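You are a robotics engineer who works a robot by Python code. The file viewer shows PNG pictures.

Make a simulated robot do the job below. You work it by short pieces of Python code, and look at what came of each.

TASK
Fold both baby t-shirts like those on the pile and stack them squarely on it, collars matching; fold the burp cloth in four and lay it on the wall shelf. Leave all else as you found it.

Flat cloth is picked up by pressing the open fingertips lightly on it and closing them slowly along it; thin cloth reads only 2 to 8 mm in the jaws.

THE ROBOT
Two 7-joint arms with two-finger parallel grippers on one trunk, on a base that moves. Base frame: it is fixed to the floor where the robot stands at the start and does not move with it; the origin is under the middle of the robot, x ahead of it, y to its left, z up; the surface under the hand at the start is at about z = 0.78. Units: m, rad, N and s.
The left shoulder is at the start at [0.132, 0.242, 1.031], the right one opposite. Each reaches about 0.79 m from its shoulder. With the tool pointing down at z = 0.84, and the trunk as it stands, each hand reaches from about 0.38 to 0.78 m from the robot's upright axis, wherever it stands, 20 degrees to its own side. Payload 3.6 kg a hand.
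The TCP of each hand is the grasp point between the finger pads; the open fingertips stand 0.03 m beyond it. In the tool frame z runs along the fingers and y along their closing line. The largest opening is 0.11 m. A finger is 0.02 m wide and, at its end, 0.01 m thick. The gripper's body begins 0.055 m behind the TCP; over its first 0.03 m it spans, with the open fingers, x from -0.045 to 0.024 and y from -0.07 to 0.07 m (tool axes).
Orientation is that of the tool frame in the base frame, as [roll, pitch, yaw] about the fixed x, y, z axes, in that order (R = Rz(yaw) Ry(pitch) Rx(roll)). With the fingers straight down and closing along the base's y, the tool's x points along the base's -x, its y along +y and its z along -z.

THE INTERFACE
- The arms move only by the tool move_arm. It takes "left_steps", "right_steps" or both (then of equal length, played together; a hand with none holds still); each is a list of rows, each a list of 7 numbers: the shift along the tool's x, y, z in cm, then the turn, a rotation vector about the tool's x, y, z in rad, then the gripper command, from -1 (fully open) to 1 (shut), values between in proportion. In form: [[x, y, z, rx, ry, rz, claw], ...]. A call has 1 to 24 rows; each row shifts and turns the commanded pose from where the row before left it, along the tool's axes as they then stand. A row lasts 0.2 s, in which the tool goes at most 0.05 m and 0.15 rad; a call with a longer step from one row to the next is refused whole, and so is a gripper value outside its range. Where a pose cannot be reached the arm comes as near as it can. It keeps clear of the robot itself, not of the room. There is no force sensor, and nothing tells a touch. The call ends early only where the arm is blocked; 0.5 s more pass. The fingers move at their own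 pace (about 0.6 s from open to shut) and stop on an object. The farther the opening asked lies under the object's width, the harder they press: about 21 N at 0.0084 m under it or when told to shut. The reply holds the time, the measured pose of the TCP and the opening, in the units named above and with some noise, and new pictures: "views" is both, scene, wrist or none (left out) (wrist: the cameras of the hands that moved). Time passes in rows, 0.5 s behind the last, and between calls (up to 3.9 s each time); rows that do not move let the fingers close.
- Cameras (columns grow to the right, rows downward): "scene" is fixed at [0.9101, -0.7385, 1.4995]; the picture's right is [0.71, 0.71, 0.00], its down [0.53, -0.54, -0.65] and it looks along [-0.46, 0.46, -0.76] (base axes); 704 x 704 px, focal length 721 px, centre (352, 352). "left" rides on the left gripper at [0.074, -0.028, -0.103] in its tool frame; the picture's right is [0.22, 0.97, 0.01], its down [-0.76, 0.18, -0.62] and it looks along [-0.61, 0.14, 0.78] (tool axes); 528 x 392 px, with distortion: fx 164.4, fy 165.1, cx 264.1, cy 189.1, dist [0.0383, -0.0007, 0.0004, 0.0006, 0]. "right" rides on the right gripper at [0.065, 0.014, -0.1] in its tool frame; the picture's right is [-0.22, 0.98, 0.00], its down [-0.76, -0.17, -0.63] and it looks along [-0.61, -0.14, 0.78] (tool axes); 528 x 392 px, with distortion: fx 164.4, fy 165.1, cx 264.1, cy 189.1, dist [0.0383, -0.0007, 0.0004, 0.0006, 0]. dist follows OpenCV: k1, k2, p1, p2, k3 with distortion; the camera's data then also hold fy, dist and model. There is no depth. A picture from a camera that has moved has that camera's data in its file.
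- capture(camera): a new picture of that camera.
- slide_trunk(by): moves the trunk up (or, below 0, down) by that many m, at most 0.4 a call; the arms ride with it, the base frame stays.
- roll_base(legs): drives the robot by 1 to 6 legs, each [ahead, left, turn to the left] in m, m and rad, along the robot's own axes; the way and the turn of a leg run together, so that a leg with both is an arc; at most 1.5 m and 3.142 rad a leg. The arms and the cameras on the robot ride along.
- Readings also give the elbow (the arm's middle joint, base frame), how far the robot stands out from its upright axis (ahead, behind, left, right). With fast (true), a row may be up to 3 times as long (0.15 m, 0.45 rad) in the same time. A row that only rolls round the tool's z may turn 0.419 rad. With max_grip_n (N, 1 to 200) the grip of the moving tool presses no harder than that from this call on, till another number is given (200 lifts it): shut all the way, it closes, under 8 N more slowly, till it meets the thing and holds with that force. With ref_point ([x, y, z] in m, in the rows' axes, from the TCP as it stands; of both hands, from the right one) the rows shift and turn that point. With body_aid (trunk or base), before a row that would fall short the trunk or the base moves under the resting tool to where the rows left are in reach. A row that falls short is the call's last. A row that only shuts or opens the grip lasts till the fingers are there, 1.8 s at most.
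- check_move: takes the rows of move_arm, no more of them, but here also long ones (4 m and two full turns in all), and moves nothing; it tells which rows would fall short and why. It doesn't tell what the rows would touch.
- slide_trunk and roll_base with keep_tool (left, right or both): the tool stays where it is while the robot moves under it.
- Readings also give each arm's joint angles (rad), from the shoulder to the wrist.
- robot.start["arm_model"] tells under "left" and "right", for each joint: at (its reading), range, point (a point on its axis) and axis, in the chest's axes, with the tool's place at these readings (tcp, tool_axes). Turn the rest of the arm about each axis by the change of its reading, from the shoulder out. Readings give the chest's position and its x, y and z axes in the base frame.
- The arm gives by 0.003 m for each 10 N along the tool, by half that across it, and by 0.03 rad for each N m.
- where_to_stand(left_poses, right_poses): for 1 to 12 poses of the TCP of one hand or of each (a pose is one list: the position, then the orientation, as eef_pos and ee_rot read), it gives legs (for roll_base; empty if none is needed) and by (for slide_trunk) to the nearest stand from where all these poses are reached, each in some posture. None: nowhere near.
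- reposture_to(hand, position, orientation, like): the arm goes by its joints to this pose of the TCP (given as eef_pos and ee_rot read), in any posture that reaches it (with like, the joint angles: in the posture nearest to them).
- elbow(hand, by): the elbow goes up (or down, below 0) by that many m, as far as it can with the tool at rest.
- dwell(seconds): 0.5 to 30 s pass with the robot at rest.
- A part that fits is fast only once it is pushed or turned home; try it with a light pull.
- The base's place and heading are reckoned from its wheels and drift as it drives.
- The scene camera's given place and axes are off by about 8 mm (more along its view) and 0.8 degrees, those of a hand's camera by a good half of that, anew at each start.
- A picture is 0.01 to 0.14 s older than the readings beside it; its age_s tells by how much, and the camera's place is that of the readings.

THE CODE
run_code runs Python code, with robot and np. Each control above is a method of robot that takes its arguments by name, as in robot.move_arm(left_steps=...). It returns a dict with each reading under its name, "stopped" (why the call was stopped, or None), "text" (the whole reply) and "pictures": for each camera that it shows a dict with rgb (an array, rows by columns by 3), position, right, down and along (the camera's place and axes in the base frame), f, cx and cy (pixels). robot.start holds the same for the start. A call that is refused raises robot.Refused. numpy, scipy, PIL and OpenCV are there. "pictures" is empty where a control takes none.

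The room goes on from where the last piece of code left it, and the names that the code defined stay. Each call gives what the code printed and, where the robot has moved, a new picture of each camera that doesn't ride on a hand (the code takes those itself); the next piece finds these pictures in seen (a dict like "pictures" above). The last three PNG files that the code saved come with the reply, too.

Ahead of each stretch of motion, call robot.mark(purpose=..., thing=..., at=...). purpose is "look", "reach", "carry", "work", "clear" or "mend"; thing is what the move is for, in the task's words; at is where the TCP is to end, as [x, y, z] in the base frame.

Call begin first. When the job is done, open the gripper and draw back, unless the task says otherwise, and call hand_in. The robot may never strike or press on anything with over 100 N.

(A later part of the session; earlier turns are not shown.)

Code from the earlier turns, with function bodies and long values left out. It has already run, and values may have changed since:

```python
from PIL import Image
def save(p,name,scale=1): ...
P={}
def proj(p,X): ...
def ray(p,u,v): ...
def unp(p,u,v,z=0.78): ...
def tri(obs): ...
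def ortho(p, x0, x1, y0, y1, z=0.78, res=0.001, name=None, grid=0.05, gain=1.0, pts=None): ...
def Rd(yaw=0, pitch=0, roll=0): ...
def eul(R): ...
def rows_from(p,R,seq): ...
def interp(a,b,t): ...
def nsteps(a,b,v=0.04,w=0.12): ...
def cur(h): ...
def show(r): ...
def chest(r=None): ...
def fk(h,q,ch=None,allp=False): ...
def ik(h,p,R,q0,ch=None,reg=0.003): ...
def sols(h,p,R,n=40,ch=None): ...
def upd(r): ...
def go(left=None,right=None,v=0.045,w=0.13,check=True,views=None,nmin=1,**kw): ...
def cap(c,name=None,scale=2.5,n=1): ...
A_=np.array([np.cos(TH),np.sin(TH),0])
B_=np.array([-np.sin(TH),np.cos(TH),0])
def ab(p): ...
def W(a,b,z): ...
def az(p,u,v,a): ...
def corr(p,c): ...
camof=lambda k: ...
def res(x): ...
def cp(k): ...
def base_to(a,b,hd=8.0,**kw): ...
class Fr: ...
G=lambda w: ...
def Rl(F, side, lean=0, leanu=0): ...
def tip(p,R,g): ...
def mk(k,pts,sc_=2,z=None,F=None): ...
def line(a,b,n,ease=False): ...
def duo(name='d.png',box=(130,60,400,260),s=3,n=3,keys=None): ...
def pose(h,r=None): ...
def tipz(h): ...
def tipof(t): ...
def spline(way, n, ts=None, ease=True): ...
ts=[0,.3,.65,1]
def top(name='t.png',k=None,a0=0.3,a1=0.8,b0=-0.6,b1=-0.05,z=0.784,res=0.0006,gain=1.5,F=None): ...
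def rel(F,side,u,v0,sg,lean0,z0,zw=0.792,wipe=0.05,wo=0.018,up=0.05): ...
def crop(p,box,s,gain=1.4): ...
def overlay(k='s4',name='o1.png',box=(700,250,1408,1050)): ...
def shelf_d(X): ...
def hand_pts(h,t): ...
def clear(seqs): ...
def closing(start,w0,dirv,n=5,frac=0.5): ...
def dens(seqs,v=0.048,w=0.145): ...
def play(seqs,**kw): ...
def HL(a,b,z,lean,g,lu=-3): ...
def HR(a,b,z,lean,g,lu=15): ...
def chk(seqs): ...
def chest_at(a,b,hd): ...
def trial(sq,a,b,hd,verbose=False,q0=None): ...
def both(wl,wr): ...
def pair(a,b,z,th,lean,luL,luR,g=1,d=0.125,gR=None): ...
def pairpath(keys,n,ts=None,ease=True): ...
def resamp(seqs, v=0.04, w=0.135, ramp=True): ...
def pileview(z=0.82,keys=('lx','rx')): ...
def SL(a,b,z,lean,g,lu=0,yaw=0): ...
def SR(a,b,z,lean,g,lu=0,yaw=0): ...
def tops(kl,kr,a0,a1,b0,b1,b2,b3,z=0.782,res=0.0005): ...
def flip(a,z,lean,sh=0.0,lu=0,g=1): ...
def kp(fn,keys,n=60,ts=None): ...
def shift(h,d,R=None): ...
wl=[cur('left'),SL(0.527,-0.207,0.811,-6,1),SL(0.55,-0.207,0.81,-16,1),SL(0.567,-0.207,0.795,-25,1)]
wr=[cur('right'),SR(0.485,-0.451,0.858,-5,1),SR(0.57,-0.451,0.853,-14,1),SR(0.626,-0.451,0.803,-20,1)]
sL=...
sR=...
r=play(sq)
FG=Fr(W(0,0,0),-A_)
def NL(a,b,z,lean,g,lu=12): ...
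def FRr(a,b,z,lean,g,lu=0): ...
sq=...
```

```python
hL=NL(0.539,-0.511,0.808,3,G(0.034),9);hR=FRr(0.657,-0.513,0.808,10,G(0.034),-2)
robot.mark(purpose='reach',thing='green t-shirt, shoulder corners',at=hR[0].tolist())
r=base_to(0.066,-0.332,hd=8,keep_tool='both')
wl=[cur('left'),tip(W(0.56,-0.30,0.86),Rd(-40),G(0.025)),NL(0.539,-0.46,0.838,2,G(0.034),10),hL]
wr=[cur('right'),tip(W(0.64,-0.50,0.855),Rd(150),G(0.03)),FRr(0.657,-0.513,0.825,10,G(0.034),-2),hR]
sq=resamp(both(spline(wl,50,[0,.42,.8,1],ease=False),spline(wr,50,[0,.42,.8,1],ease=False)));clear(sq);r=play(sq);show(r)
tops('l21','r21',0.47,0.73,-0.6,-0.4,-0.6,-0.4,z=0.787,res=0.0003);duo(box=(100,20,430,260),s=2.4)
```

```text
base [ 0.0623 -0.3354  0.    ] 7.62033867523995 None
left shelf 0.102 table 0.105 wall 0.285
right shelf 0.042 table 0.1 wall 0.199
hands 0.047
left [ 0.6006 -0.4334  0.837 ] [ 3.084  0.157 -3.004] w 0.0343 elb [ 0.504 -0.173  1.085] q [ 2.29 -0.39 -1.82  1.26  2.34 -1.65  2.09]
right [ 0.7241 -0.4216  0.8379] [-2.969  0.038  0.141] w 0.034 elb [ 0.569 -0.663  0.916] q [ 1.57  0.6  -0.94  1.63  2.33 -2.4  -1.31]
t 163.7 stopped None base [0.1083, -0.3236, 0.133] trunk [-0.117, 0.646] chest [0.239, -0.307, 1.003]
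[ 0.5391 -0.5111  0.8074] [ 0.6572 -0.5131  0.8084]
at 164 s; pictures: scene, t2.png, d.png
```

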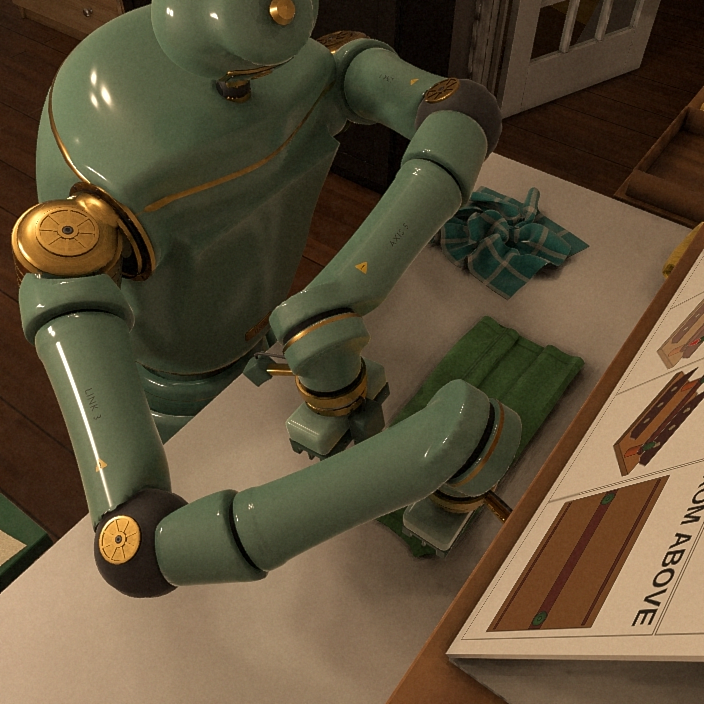

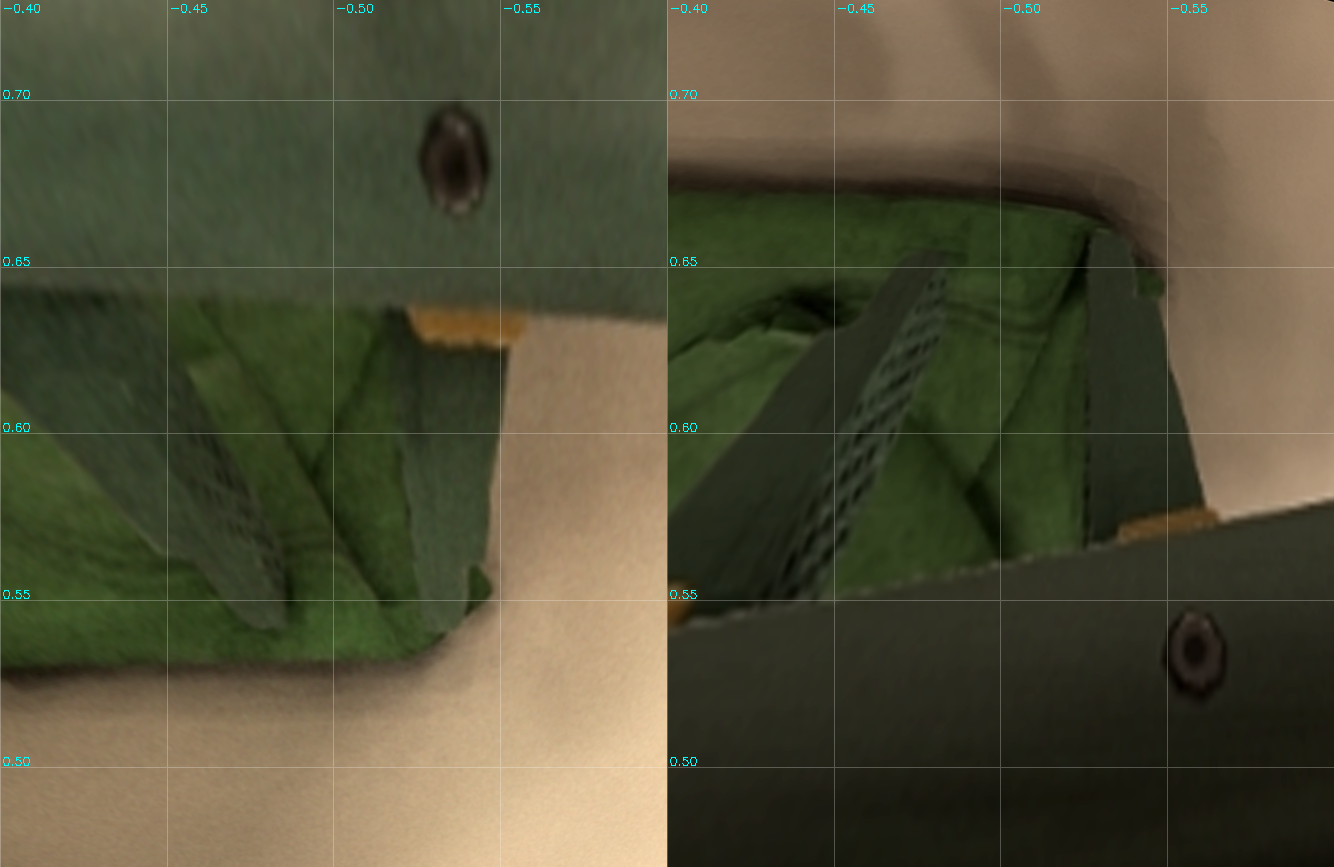

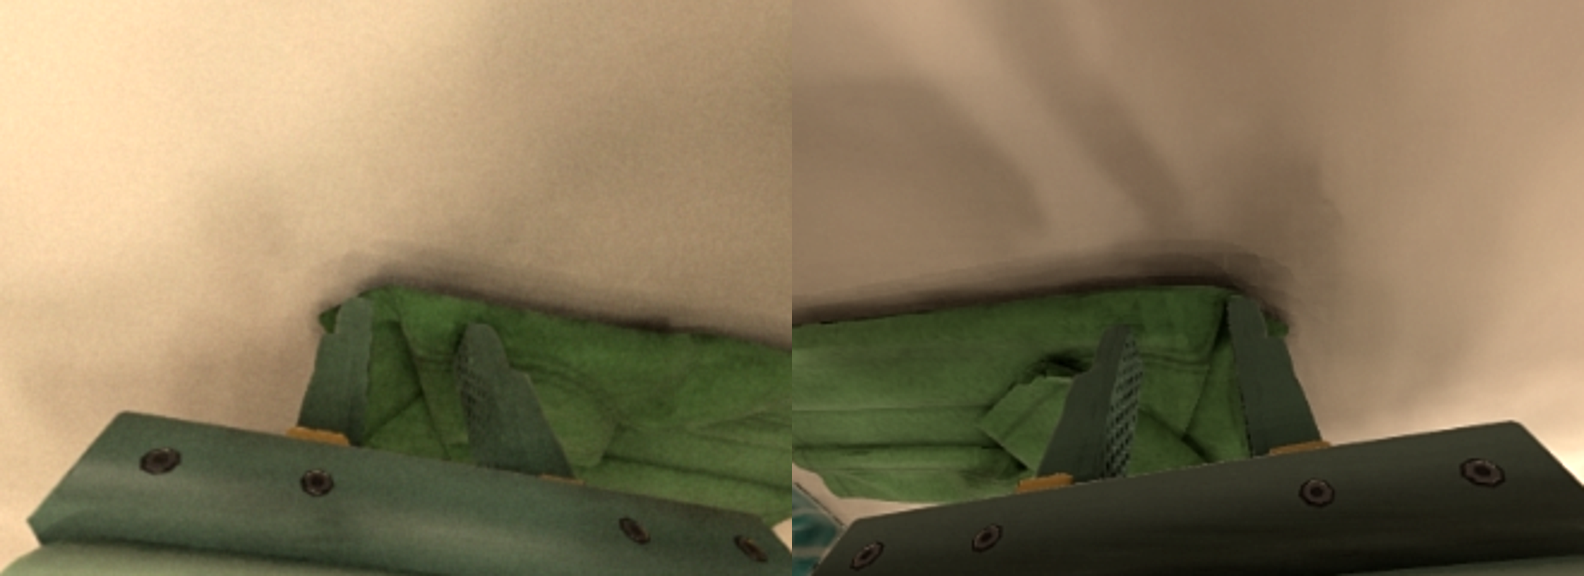

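```python
gL=NL(0.544,-0.511,0.7805,3,G(0.034),9);gR=FRr(0.655,-0.515,0.7805,10,G(0.034),-2)
robot.mark(purpose='work',thing='green t-shirt, fold in half',at=FRr(0.664,-0.218,0.802,-10,1,10)[0].tolist())
sL=line(cur('left'),gL,4,True)+closing(gL,0.034,B_,n=6,frac=0.35);sR=line(cur('right'),gR,4,True)+closing(gR,0.034,B_,n=6,frac=0.35)
sL+=line(sL[-1],NL(0.543,-0.484,0.83,3,1,10),3);sR+=line(sR[-1],FRr(0.656,-0.487,0.83,8,1,0),3)
sq=both(sL,sR);clear(sq);r=play(sq);show(r)
duo()
```

```text
left shelf 0.193 table 0.078 wall 0.374
right shelf 0.047 table 0.072 wall 0.199
hands 0.041
left [ 0.6005 -0.4061  0.8599] [ 3.091  0.171 -3.003] w 0.0027 elb [ 0.506 -0.144  1.106] q [ 2.35 -0.29 -1.8   1.39  2.36 -1.65  2.12]
right [ 0.7176 -0.395   0.8604] [-3.002 -0.004  0.136] w 0.0038 elb [ 0.579 -0.648  0.937] q [ 1.66  0.56 -1.01  1.65  2.34 -2.39 -1.22]
t 172.1 stopped None base [0.1083, -0.3236, 0.133] trunk [-0.117, 0.646] chest [0.2391, -0.3069, 1.0029]
at 172 s; pictures: scene, d.png
```

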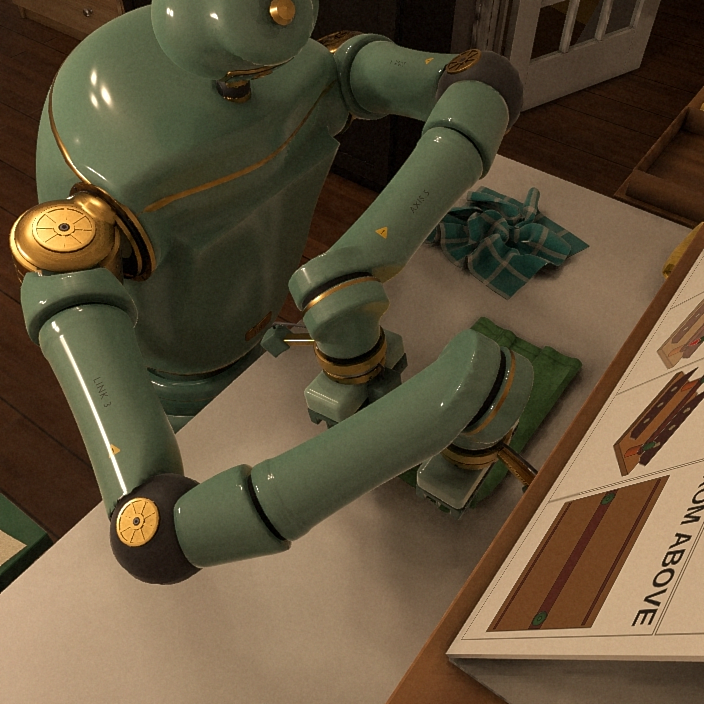

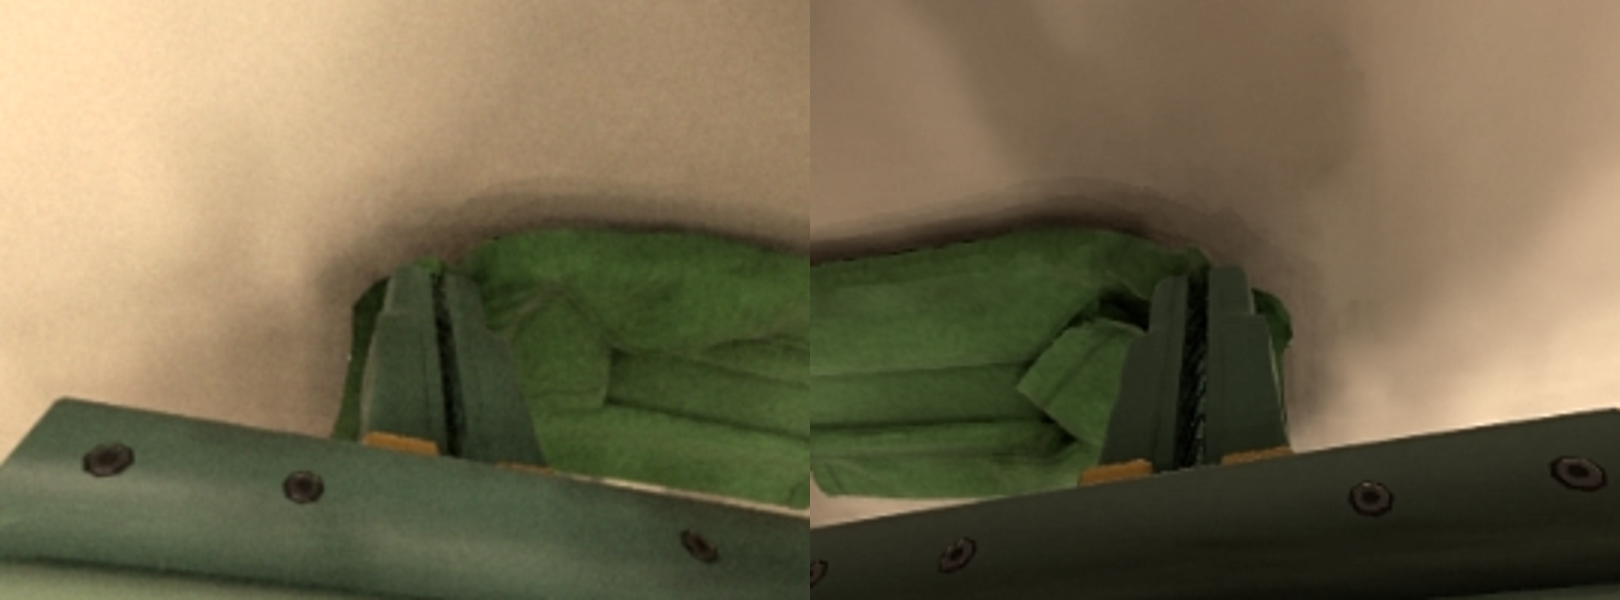

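```python
wl=[cur('left'),NL(0.543,-0.43,0.888,0,1,12),NL(0.544,-0.356,0.905,-8,1,15),NL(0.545,-0.282,0.885,-16,1,16),NL(0.546,-0.235,0.83,-22,1,16)]
wr=[cur('right'),FRr(0.657,-0.432,0.888,3,1,3),FRr(0.659,-0.357,0.905,-3,1,6),FRr(0.660,-0.282,0.885,-9,1,8),FRr(0.661,-0.235,0.83,-12,1,10)]
sq=both(spline(wl,13),spline(wr,13));clear(sq);r=play(sq);show(r)
tops('l22','r22',0.47,0.73,-0.4,-0.15,-0.4,-0.15,z=0.79,res=0.0004);duo(box=(100,20,430,260),s=2.4)
```

```text
left shelf 0.192 table 0.095 wall 0.375
right shelf 0.034 table 0.111 wall 0.206
hands 0.032
left [ 0.563  -0.1461  0.8554] [-2.756  0.282 -2.995] w 0.0024 elb [0.403 0.188 1.039] q [ 2.15  0.9  -1.69  2.37  1.81 -1.3   1.84]
right [ 0.6806 -0.1346  0.8587] [ 2.934 -0.173  0.143] w 0.0038 elb [ 0.553 -0.374  1.006] q [ 1.95 -0.34 -1.4   0.88  2.1  -2.33 -1.1 ]
t 175.1 stopped None base [0.1083, -0.3236, 0.133] trunk [-0.117, 0.646] chest [0.239, -0.3065, 1.0028]
[ 0.545  -0.2343  0.8287] [ 0.6603 -0.2342  0.8298]
at 175 s; pictures: scene, t2.png, d.png
```

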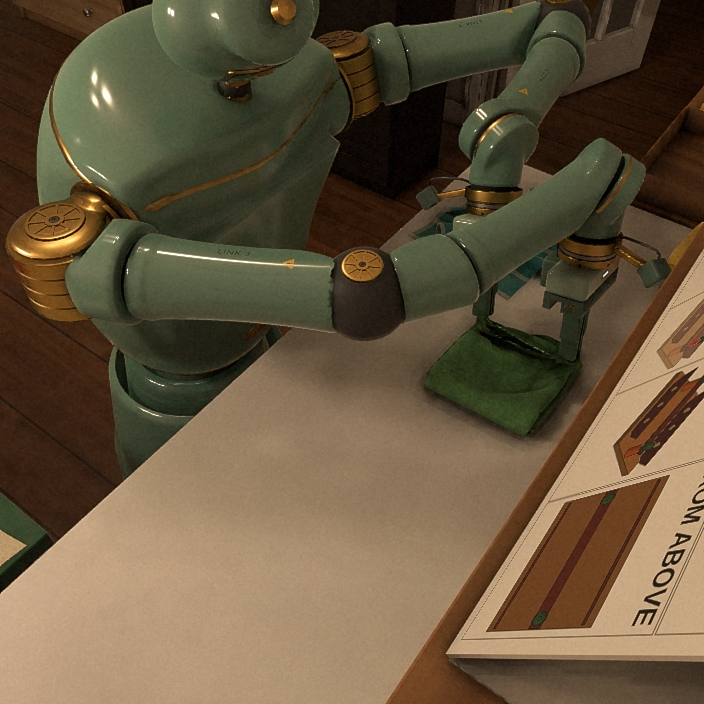

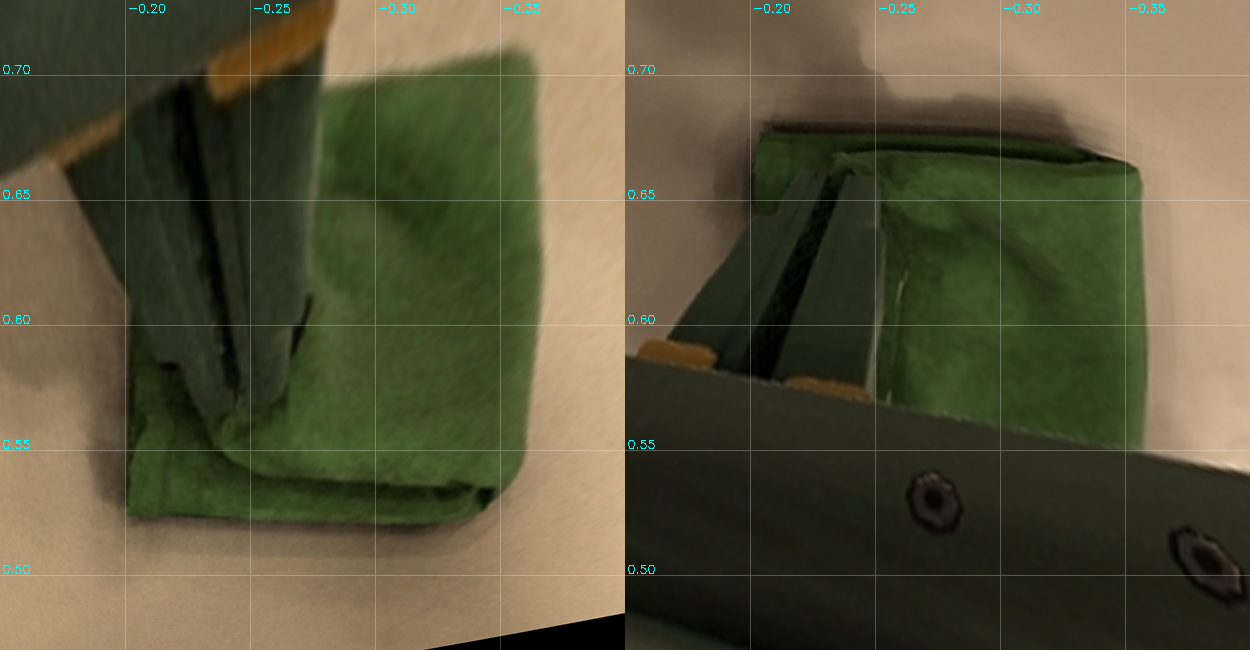

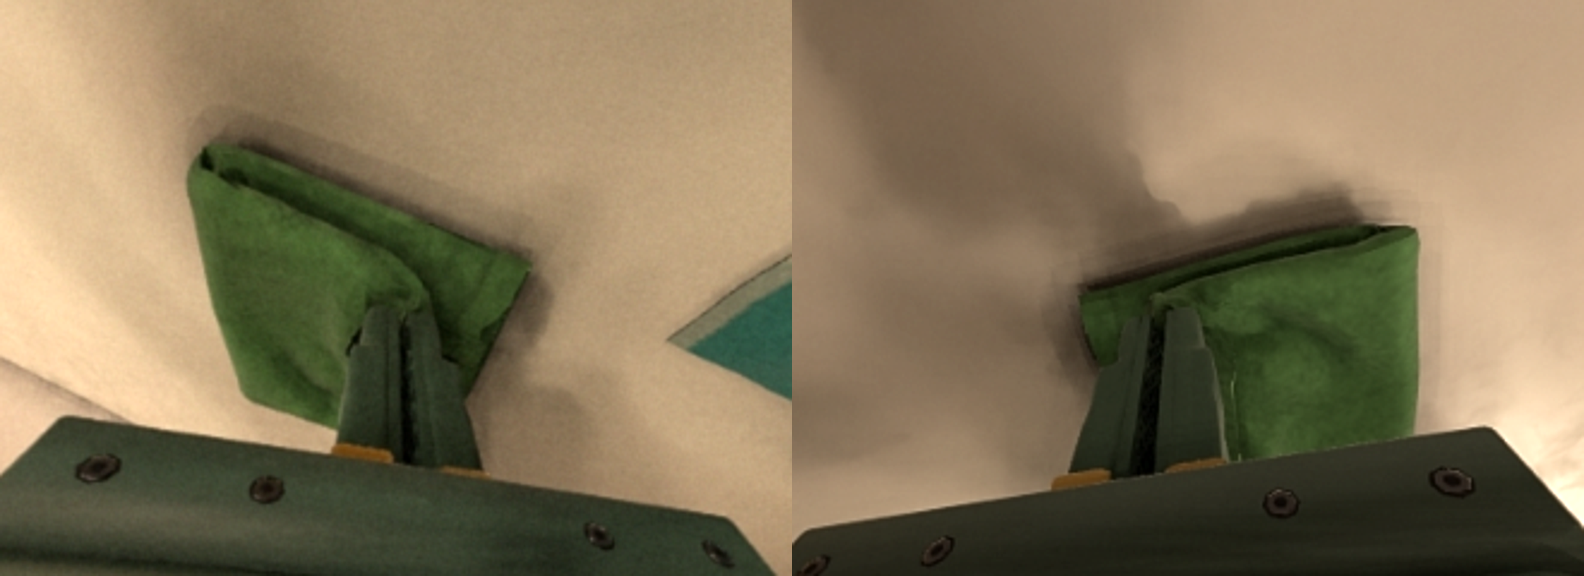

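```python
zz=0.803;bb=-0.227
sL=line(cur('left'),NL(0.541,bb,zz,-23,1,15),3,True)+[NL(0.541,bb+d,z,l,G(w),15) for d,z,l,w in [(.005,zz,-22,.012),(.012,zz+.001,-20,.022),(.024,zz+.003,-17,.024),(.034,zz+.008,-14,.024),(.037,zz+.025,-12,.03),(.027,zz+.04,-12,.045)]]
sR=line(cur('right'),FRr(0.661,bb,zz,-12,1,10),3,True)+[FRr(0.661,bb+d,z,l,G(w),10) for d,z,l,w in [(.005,zz,-10.5,.012),(.012,zz+.001,-8.5,.022),(.024,zz+.003,-5,.024),(.034,zz+.008,-2,.024),(.037,zz+.025,-1,.03),(.027,zz+.04,-4,.045)]]
sq=both(sL,sR);clear(sq);r=play(sq);show(r)
tops('l23','r23',0.47,0.73,-0.4,-0.15,-0.4,-0.15,z=0.795,res=0.0004);duo(box=(100,20,430,260),s=2.4)
P['sx']=cap('scene',n=3);Image.fromarray(crop(P['sx'],(400,280,620,460),5,2)).save('c.png')
```

```text
left shelf 0.212 table 0.067 wall 0.378
right shelf 0.075 table 0.084 wall 0.223
hands 0.034
left [ 0.5551 -0.1176  0.871 ] [-2.929  0.26  -3.002] w 0.0448 elb [0.399 0.186 1.065] q [ 2.28  0.89 -1.73  2.36  2.   -1.49  1.9 ]
right [ 0.6772 -0.1049  0.8728] [ 3.075 -0.176  0.138] w 0.0451 elb [ 0.548 -0.366  1.007] q [ 1.95 -0.37 -1.3   0.84  1.99 -2.21 -1.19]
t 177.4 stopped None base [0.1083, -0.3236, 0.133] trunk [-0.117, 0.646] chest [0.239, -0.3066, 1.0028]
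[ 0.5409 -0.2     0.8427] [ 0.6612 -0.2001  0.8433]
at 178 s; pictures: scene, t2.png, d.png, c.png
```

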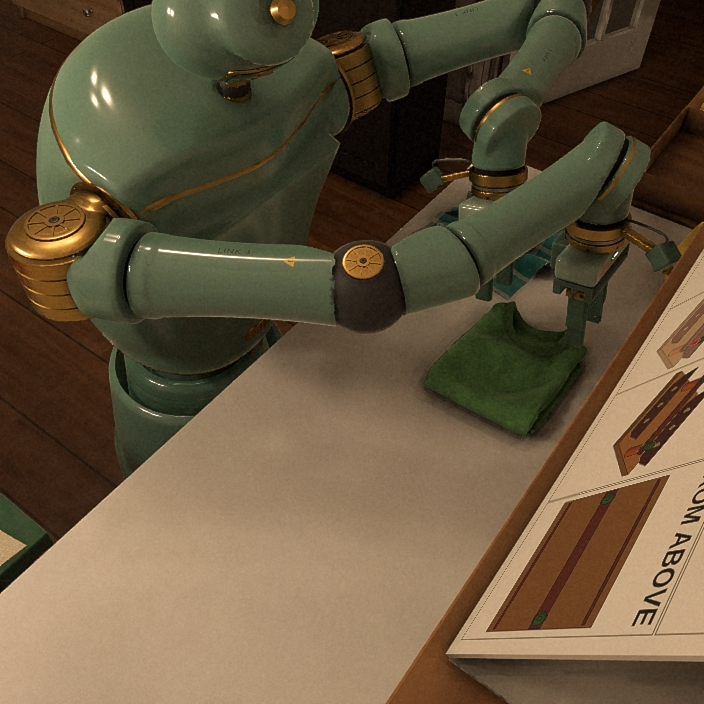

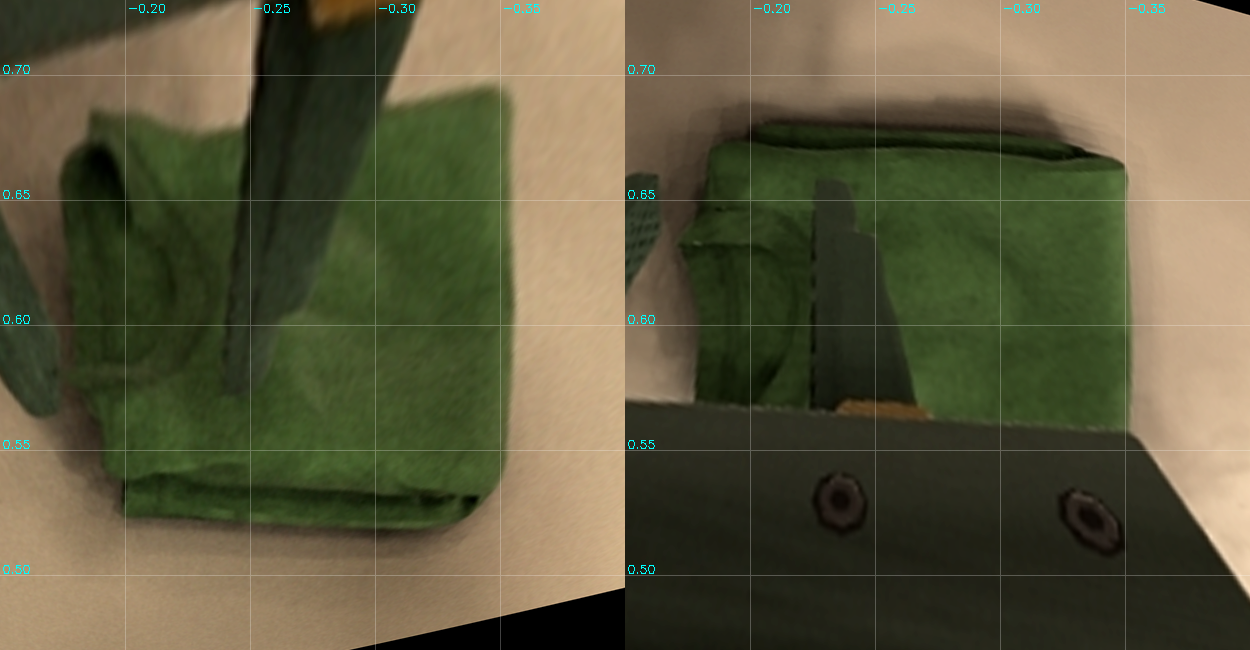

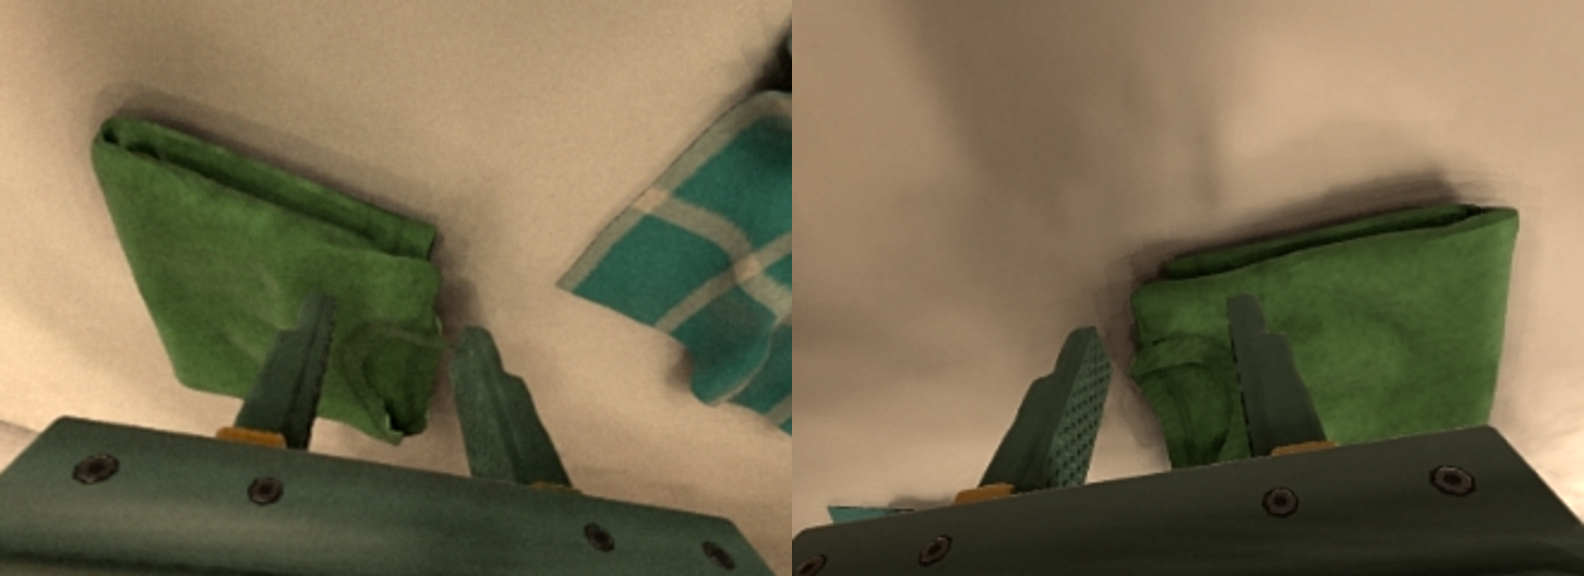

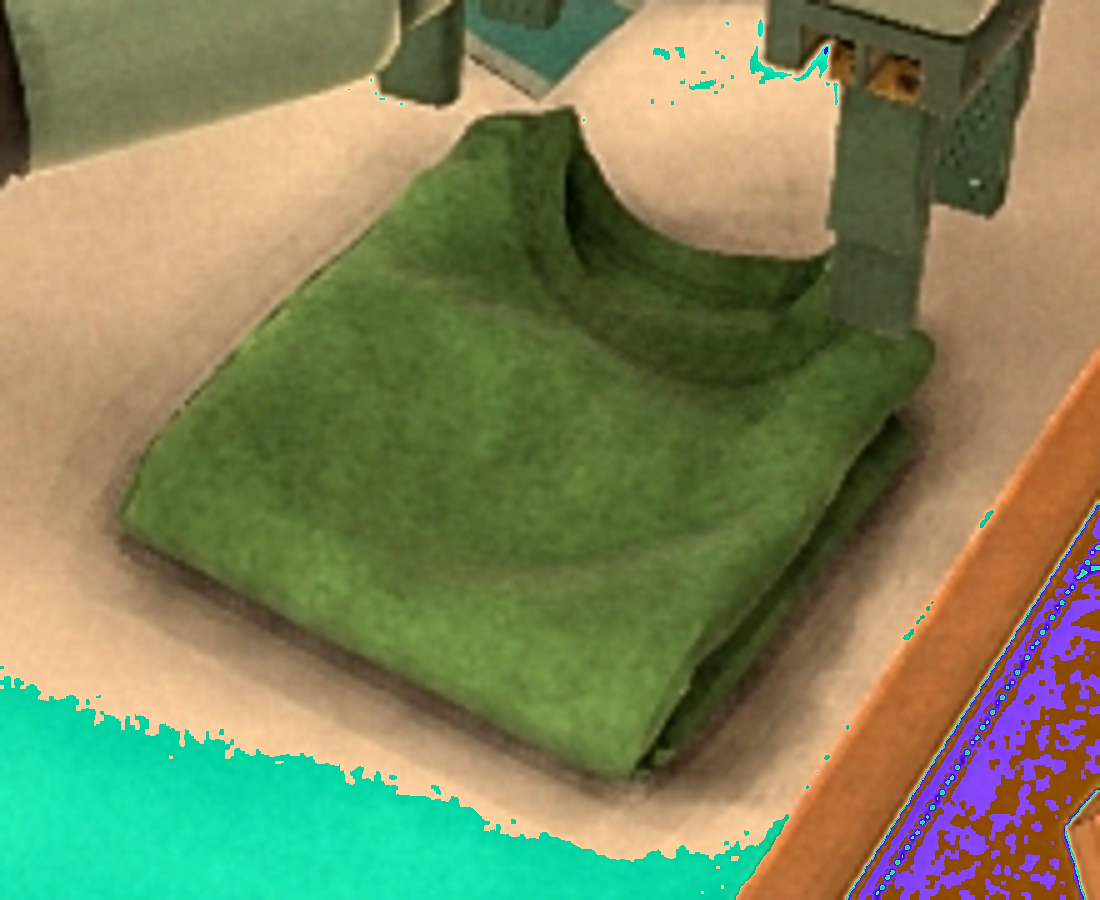

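```python
gL=NL(0.541,-0.217,0.783,-13,G(0.058),11);gR=FRr(0.663,-0.213,0.783,-9.5,G(0.06),11)
hL=NL(0.541,-0.214,0.818,-13,G(0.058),12);hR=FRr(0.663,-0.21,0.818,-8,G(0.06),11)
robot.mark(purpose='reach',thing='folded green t-shirt',at=gR[0].tolist())
dirc=-B_+np.array([0,0,0.17])
sL=line(cur('left'),hL,2)+line(hL,gL,3,True)+closing(gL,0.058,dirc,n=9,frac=0.35);sR=line(cur('right'),hR,2)+line(hR,gR,3,True)+closing(gR,0.06,dirc,n=9,frac=0.37)
sq=both(sL,sR);clear(sq);r=play(sq,press=('left','right'));print(ab(tipz('left')),ab(tipz('right')),r['left_grip_width'],r['right_grip_width'])
robot.mark(purpose='carry',thing='folded green t-shirt',at=W(0.82,0.11,0.87).tolist())
sq=both(line(cur('left'),NL(0.536,-0.252,0.845,-10,1,11),4),line(cur('right'),FRr(0.658,-0.250,0.845,-7,1,7),4));r=play(sq);show(r)
duo(box=(100,20,430,260),s=2.4)
P['sx']=cap('scene',n=3);Image.fromarray(crop(P['sx'],(400,280,620,460),5,1.7)).save('c.png')
```

```text
left shelf 0.205 table 0.065 wall 0.378
right shelf 0.079 table 0.066 wall 0.223
hands 0.016
[ 0.54111724 -0.23727015  0.78829961] [ 0.66243727 -0.23506006  0.78828375] 0.0081 0.0095
left [ 0.5597 -0.1707  0.8749] [-2.964  0.192 -3.004] w 0.0073 elb [0.446 0.136 1.087] q [ 2.31  0.66 -1.73  2.25  2.09 -1.51  2.01]
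right [ 0.6829 -0.1534  0.874 ] [ 3.019 -0.117  0.138] w 0.0095 elb [ 0.571 -0.405  1.008] q [ 1.95 -0.23 -1.34  1.    2.17 -2.34 -1.08]
t 187.3 stopped None base [0.1083, -0.3236, 0.133] trunk [-0.117, 0.646] chest [0.2393, -0.3067, 1.0027]
at 187 s; pictures: scene, d.png, c.png
```

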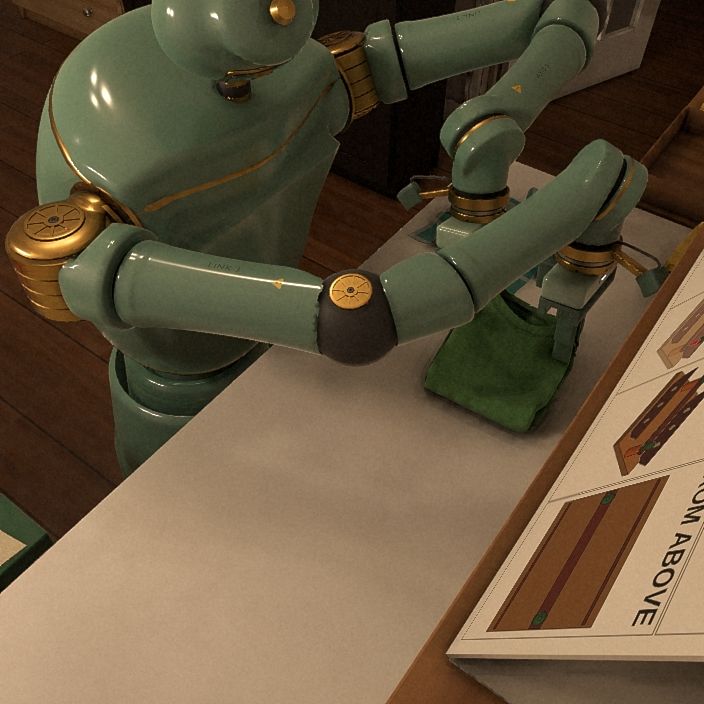

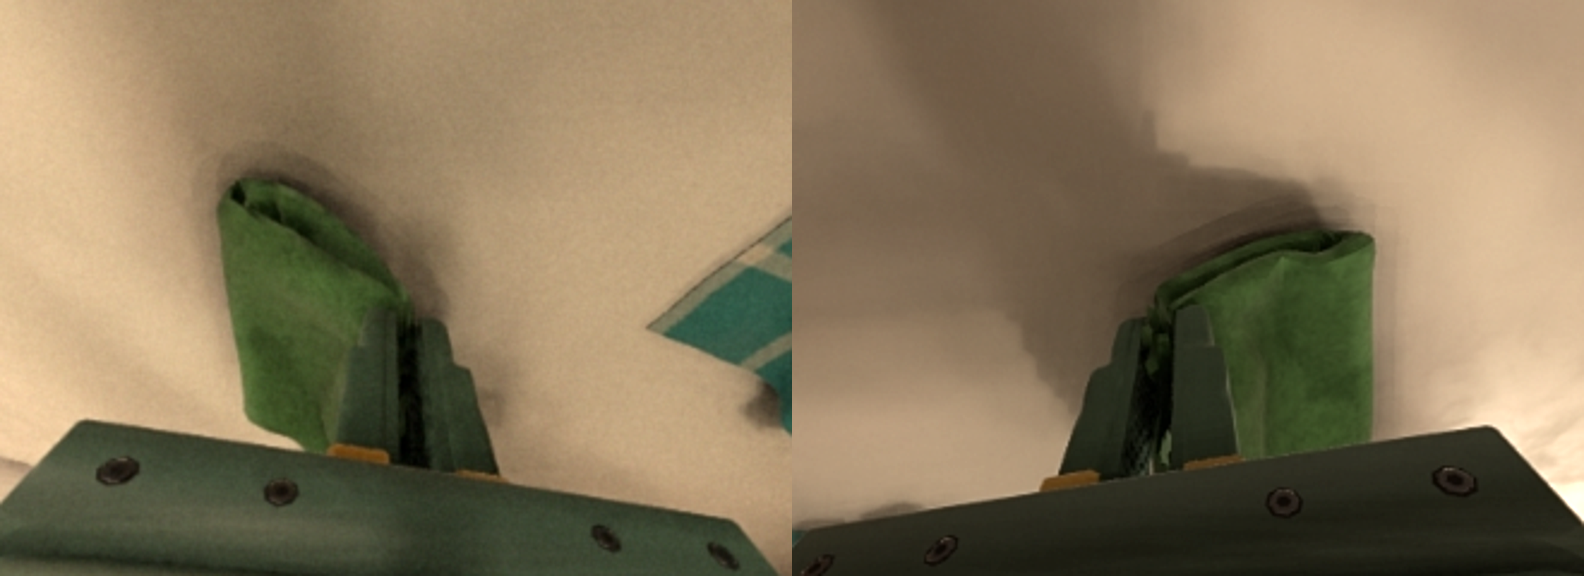

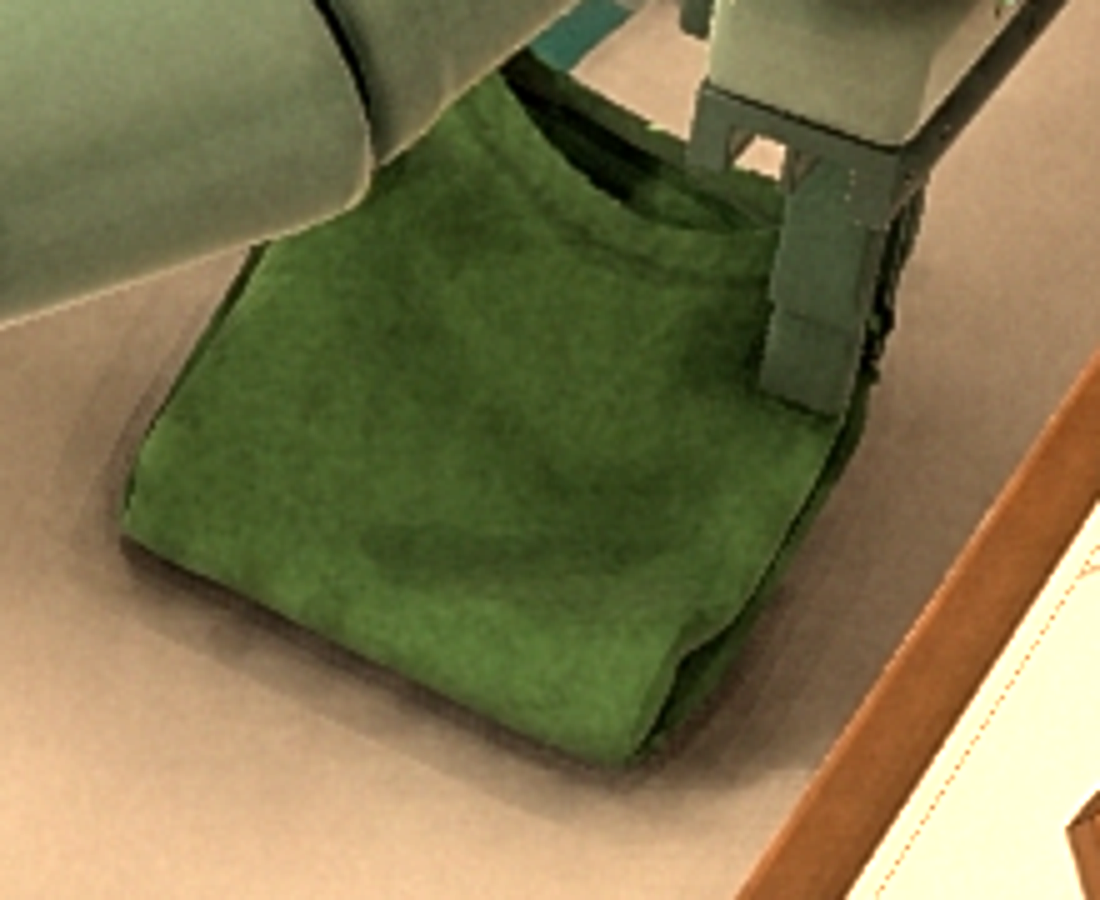

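```python
_pair=pair
def pair(a,b,z,th,lean,luL,luR,g=1,d=0.122,gR=None): return _pair(a,b,z,th,lean,luL,luR,g,d,gR)
keys=[(0.597,-0.251,0.845,180,-8.5,-11,-7),(0.58,-0.30,0.92,175,-2,-10,-1),(0.575,-0.328,0.98,140,10,-10,8),(0.60,-0.335,1.0,90,25,-10,10)]
sq=resamp(pairpath(keys,80,[0,.25,.58,1],ease=False));clear(sq);r=play(sq);show(r)
P['sx']=cap('scene',n=3);Image.fromarray(crop(P['sx'],(250,100,650,560),2.5,1.6)).save('c.png');P['r24']=cap('right',n=3);P['s24']=P['sx']
Image.fromarray(crop(P['r24'],(200,60,400,240),5)).save('c2.png');print(ab(tipz('left')),ab(tipz('right')))
r=base_to(0.064,0.054,hd=8.0);show(r)
tops('l25','r25',0.6,0.97,-0.08,0.22,-0.08,0.22,z=0.83)
```

```text
left shelf 0.12 table 0.147 wall 0.322
right shelf 0.024 table 0.147 wall 0.22
hands 0.033
left [ 0.619  -0.1858  1.0272] [2.7   0.173 1.716] w 0.0049 elb [0.478 0.093 1.087] q [ 2.21  0.48 -1.2   1.96  2.32 -2.17  0.71]
right [ 0.6367 -0.3147  1.0277] [-2.707  0.173 -1.429] w 0.0078 elb [ 0.549 -0.64   1.144] q [ 2.47  0.52 -1.5   1.95  2.28 -1.81  0.5 ]
t 191.1 stopped None base [0.1083, -0.3236, 0.133] trunk [-0.117, 0.646] chest [0.2387, -0.3069, 1.0036]
[ 0.59996481 -0.27473714  1.00048269] [ 0.59932694 -0.39553738  1.00089494]
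base [0.0663 0.044  0.    ] 8.938141604040842 None
left [0.5612 0.1986 1.0271] [2.702 0.171 1.723] w 0.0049 elb [0.417 0.476 1.086] q [ 2.21  0.48 -1.2   1.96  2.32 -2.17  0.7 ]
right [0.5806 0.0701 1.0273] [-2.702  0.175 -1.414] w 0.0078 elb [ 0.498 -0.257  1.144] q [ 2.47  0.53 -1.5   1.95  2.27 -1.8   0.5 ]
t 194.1 stopped None base [0.0595, 0.0528, 0.156] trunk [-0.117, 0.646] chest [0.1825, 0.0726, 1.0036]
[0.5962 0.1141 1.0003] [ 0.5974 -0.0064  1.0006]
at 194 s; pictures: scene, c.png, c2.png, t2.png
```

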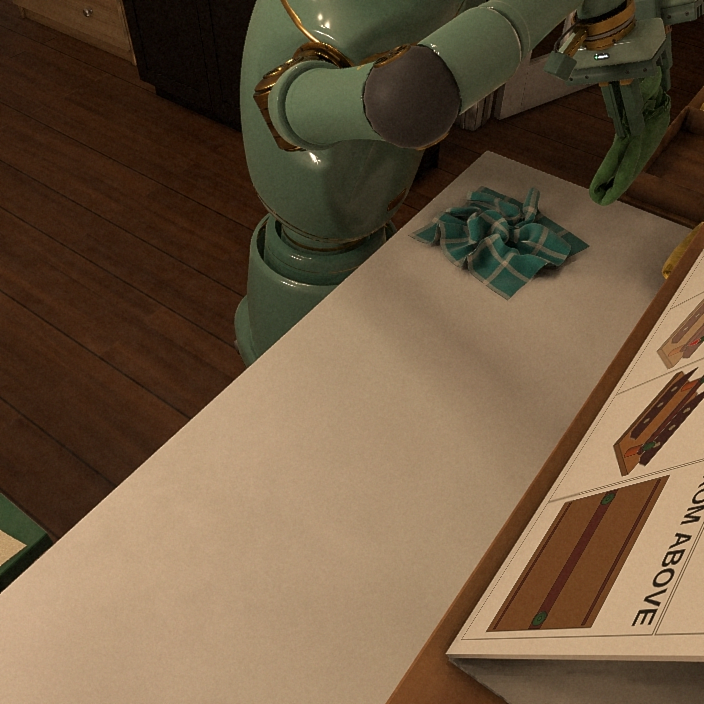

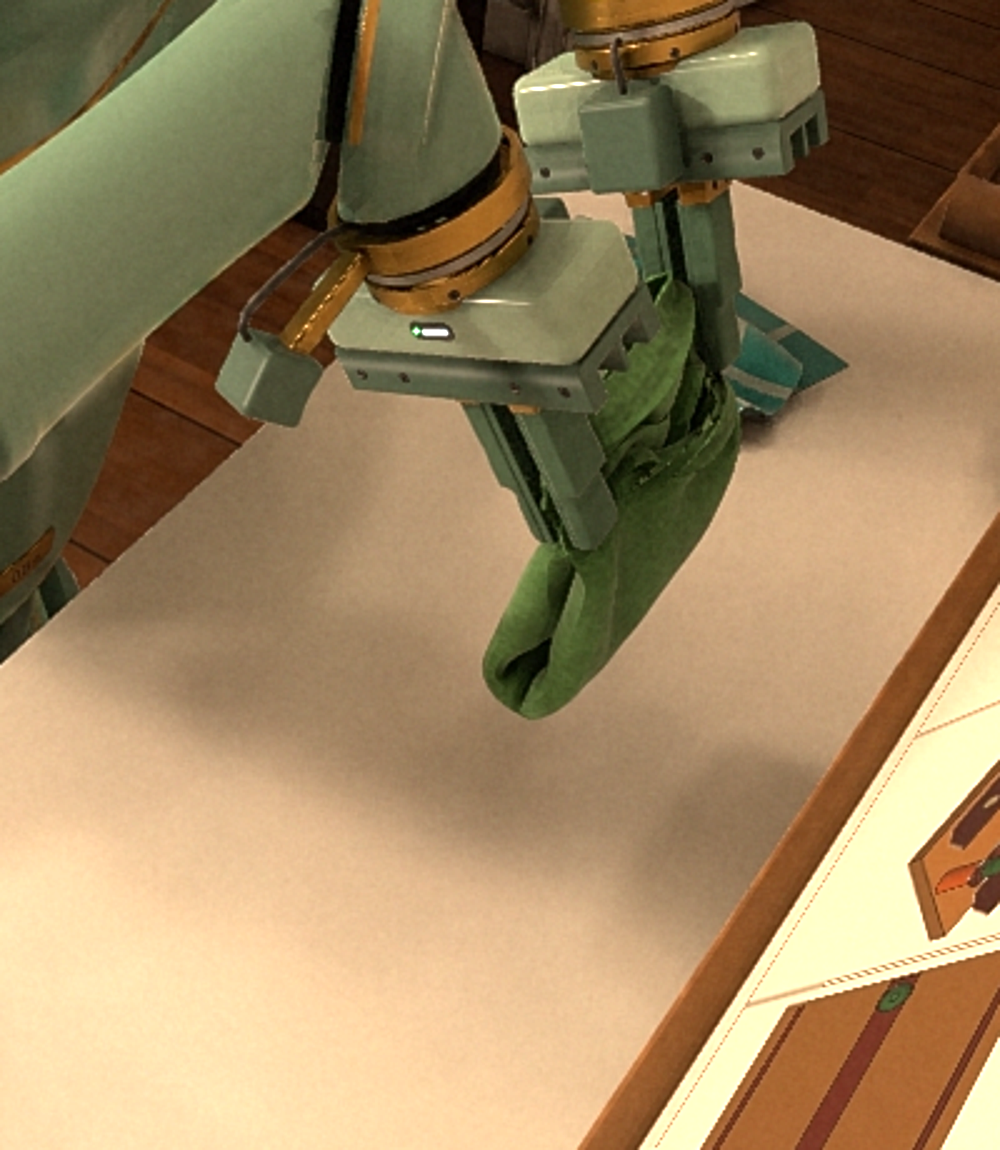

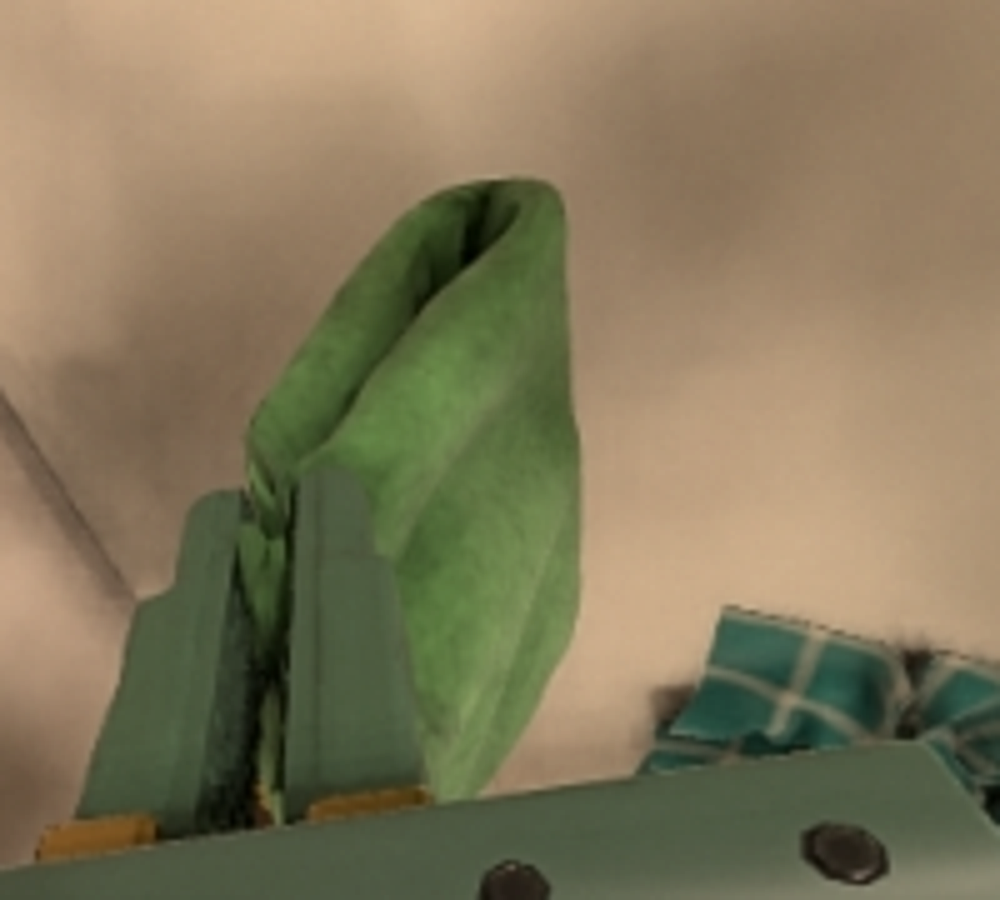

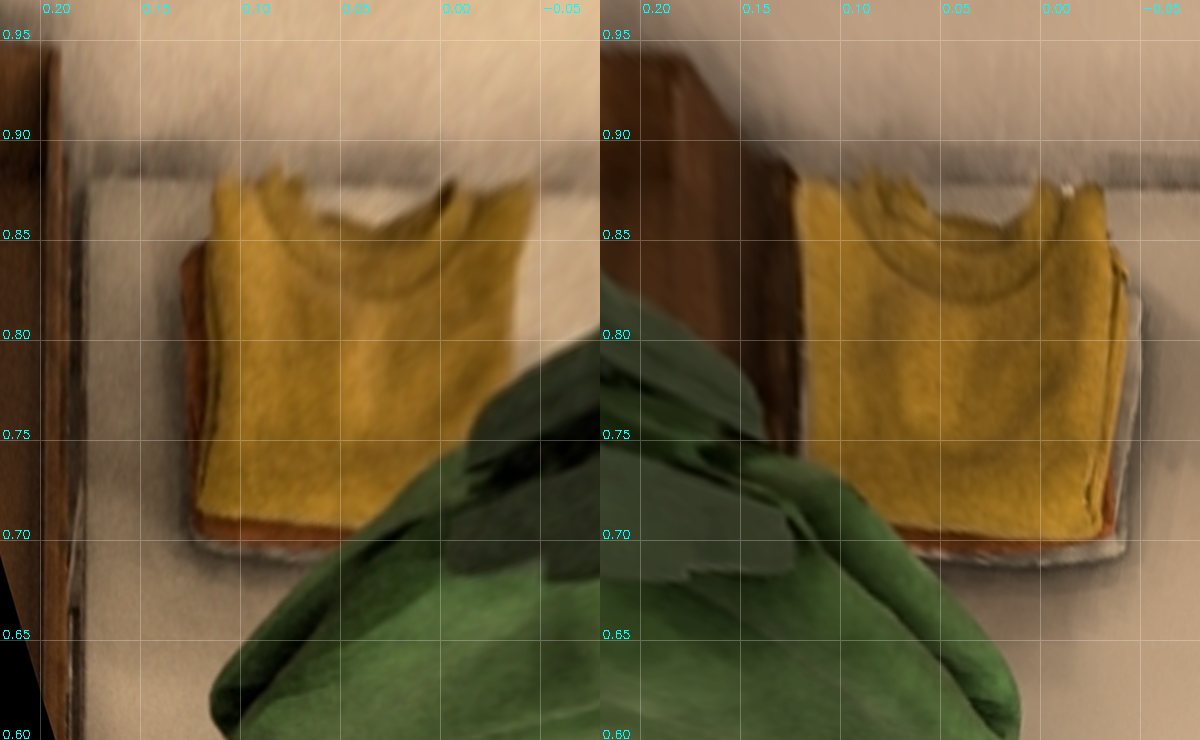

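```python
for a,b in [((250+528/2.5,100+718/2.5),(200+480/5,60+183/5)),((250+484/2.5,100+675/2.5),(200+560/5,60+200/5))]:
    X,e=tri([(cp('s24'),*a),(cp('r24'),*b)]);print(ab(X),e)
def opx(k,a,b,z): return proj(cp(k),W(a,b,z))[:2]
for pl_,pr_ in [((0.82,0.028),(0.819,0.033)),((0.879,0.107),(0.882,0.118)),((0.879,-0.042),(0.877,-0.027))]:
    X,e=tri([(cp('l25'),*opx('l25',*pl_,0.83)),(cp('r25'),*opx('r25',*pr_,0.83))]);print(ab(X),e)
b0=0.042
keys=[(0.597,0.054,1.0,90,25,-10,10),(0.675,b0,0.98,90,34,-10,10),(0.722,b0,0.955,90,40,-10,10),(0.765,b0,0.93,90,44,-10,10),(0.803,b0,0.893,90,41,-10,10),(0.826,b0,0.846,90,34,-10,10)]
sq=resamp(pairpath(keys,80,ease=False),v=0.022);clear(sq);chk(sq)
```

```text
[ 0.60024256 -0.39346511  0.88091601] [np.float64(0.005863507566829209), np.float64(0.005863507566829149)]
[ 0.57712239 -0.39404289  0.89503372] [np.float64(0.00480840407660338), np.float64(0.004808404076603324)]
[0.81467577 0.03096161 0.83428938] [np.float64(0.000332189283880305), np.float64(0.00033218928388034527)]
[0.86823786 0.10994839 0.83903157] [np.float64(0.0008411262837632177), np.float64(0.0008411262837633593)]
[ 0.86138852 -0.03025278  0.84232805] [np.float64(0.0005924310845946775), np.float64(0.0005924310845943552)]
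left shelf 0.021 table 0.094 wall 0.112
right shelf 0.021 table 0.094 wall 0.112
hands 0.038
every row is in reach
at 194 s; pictures: scene
```

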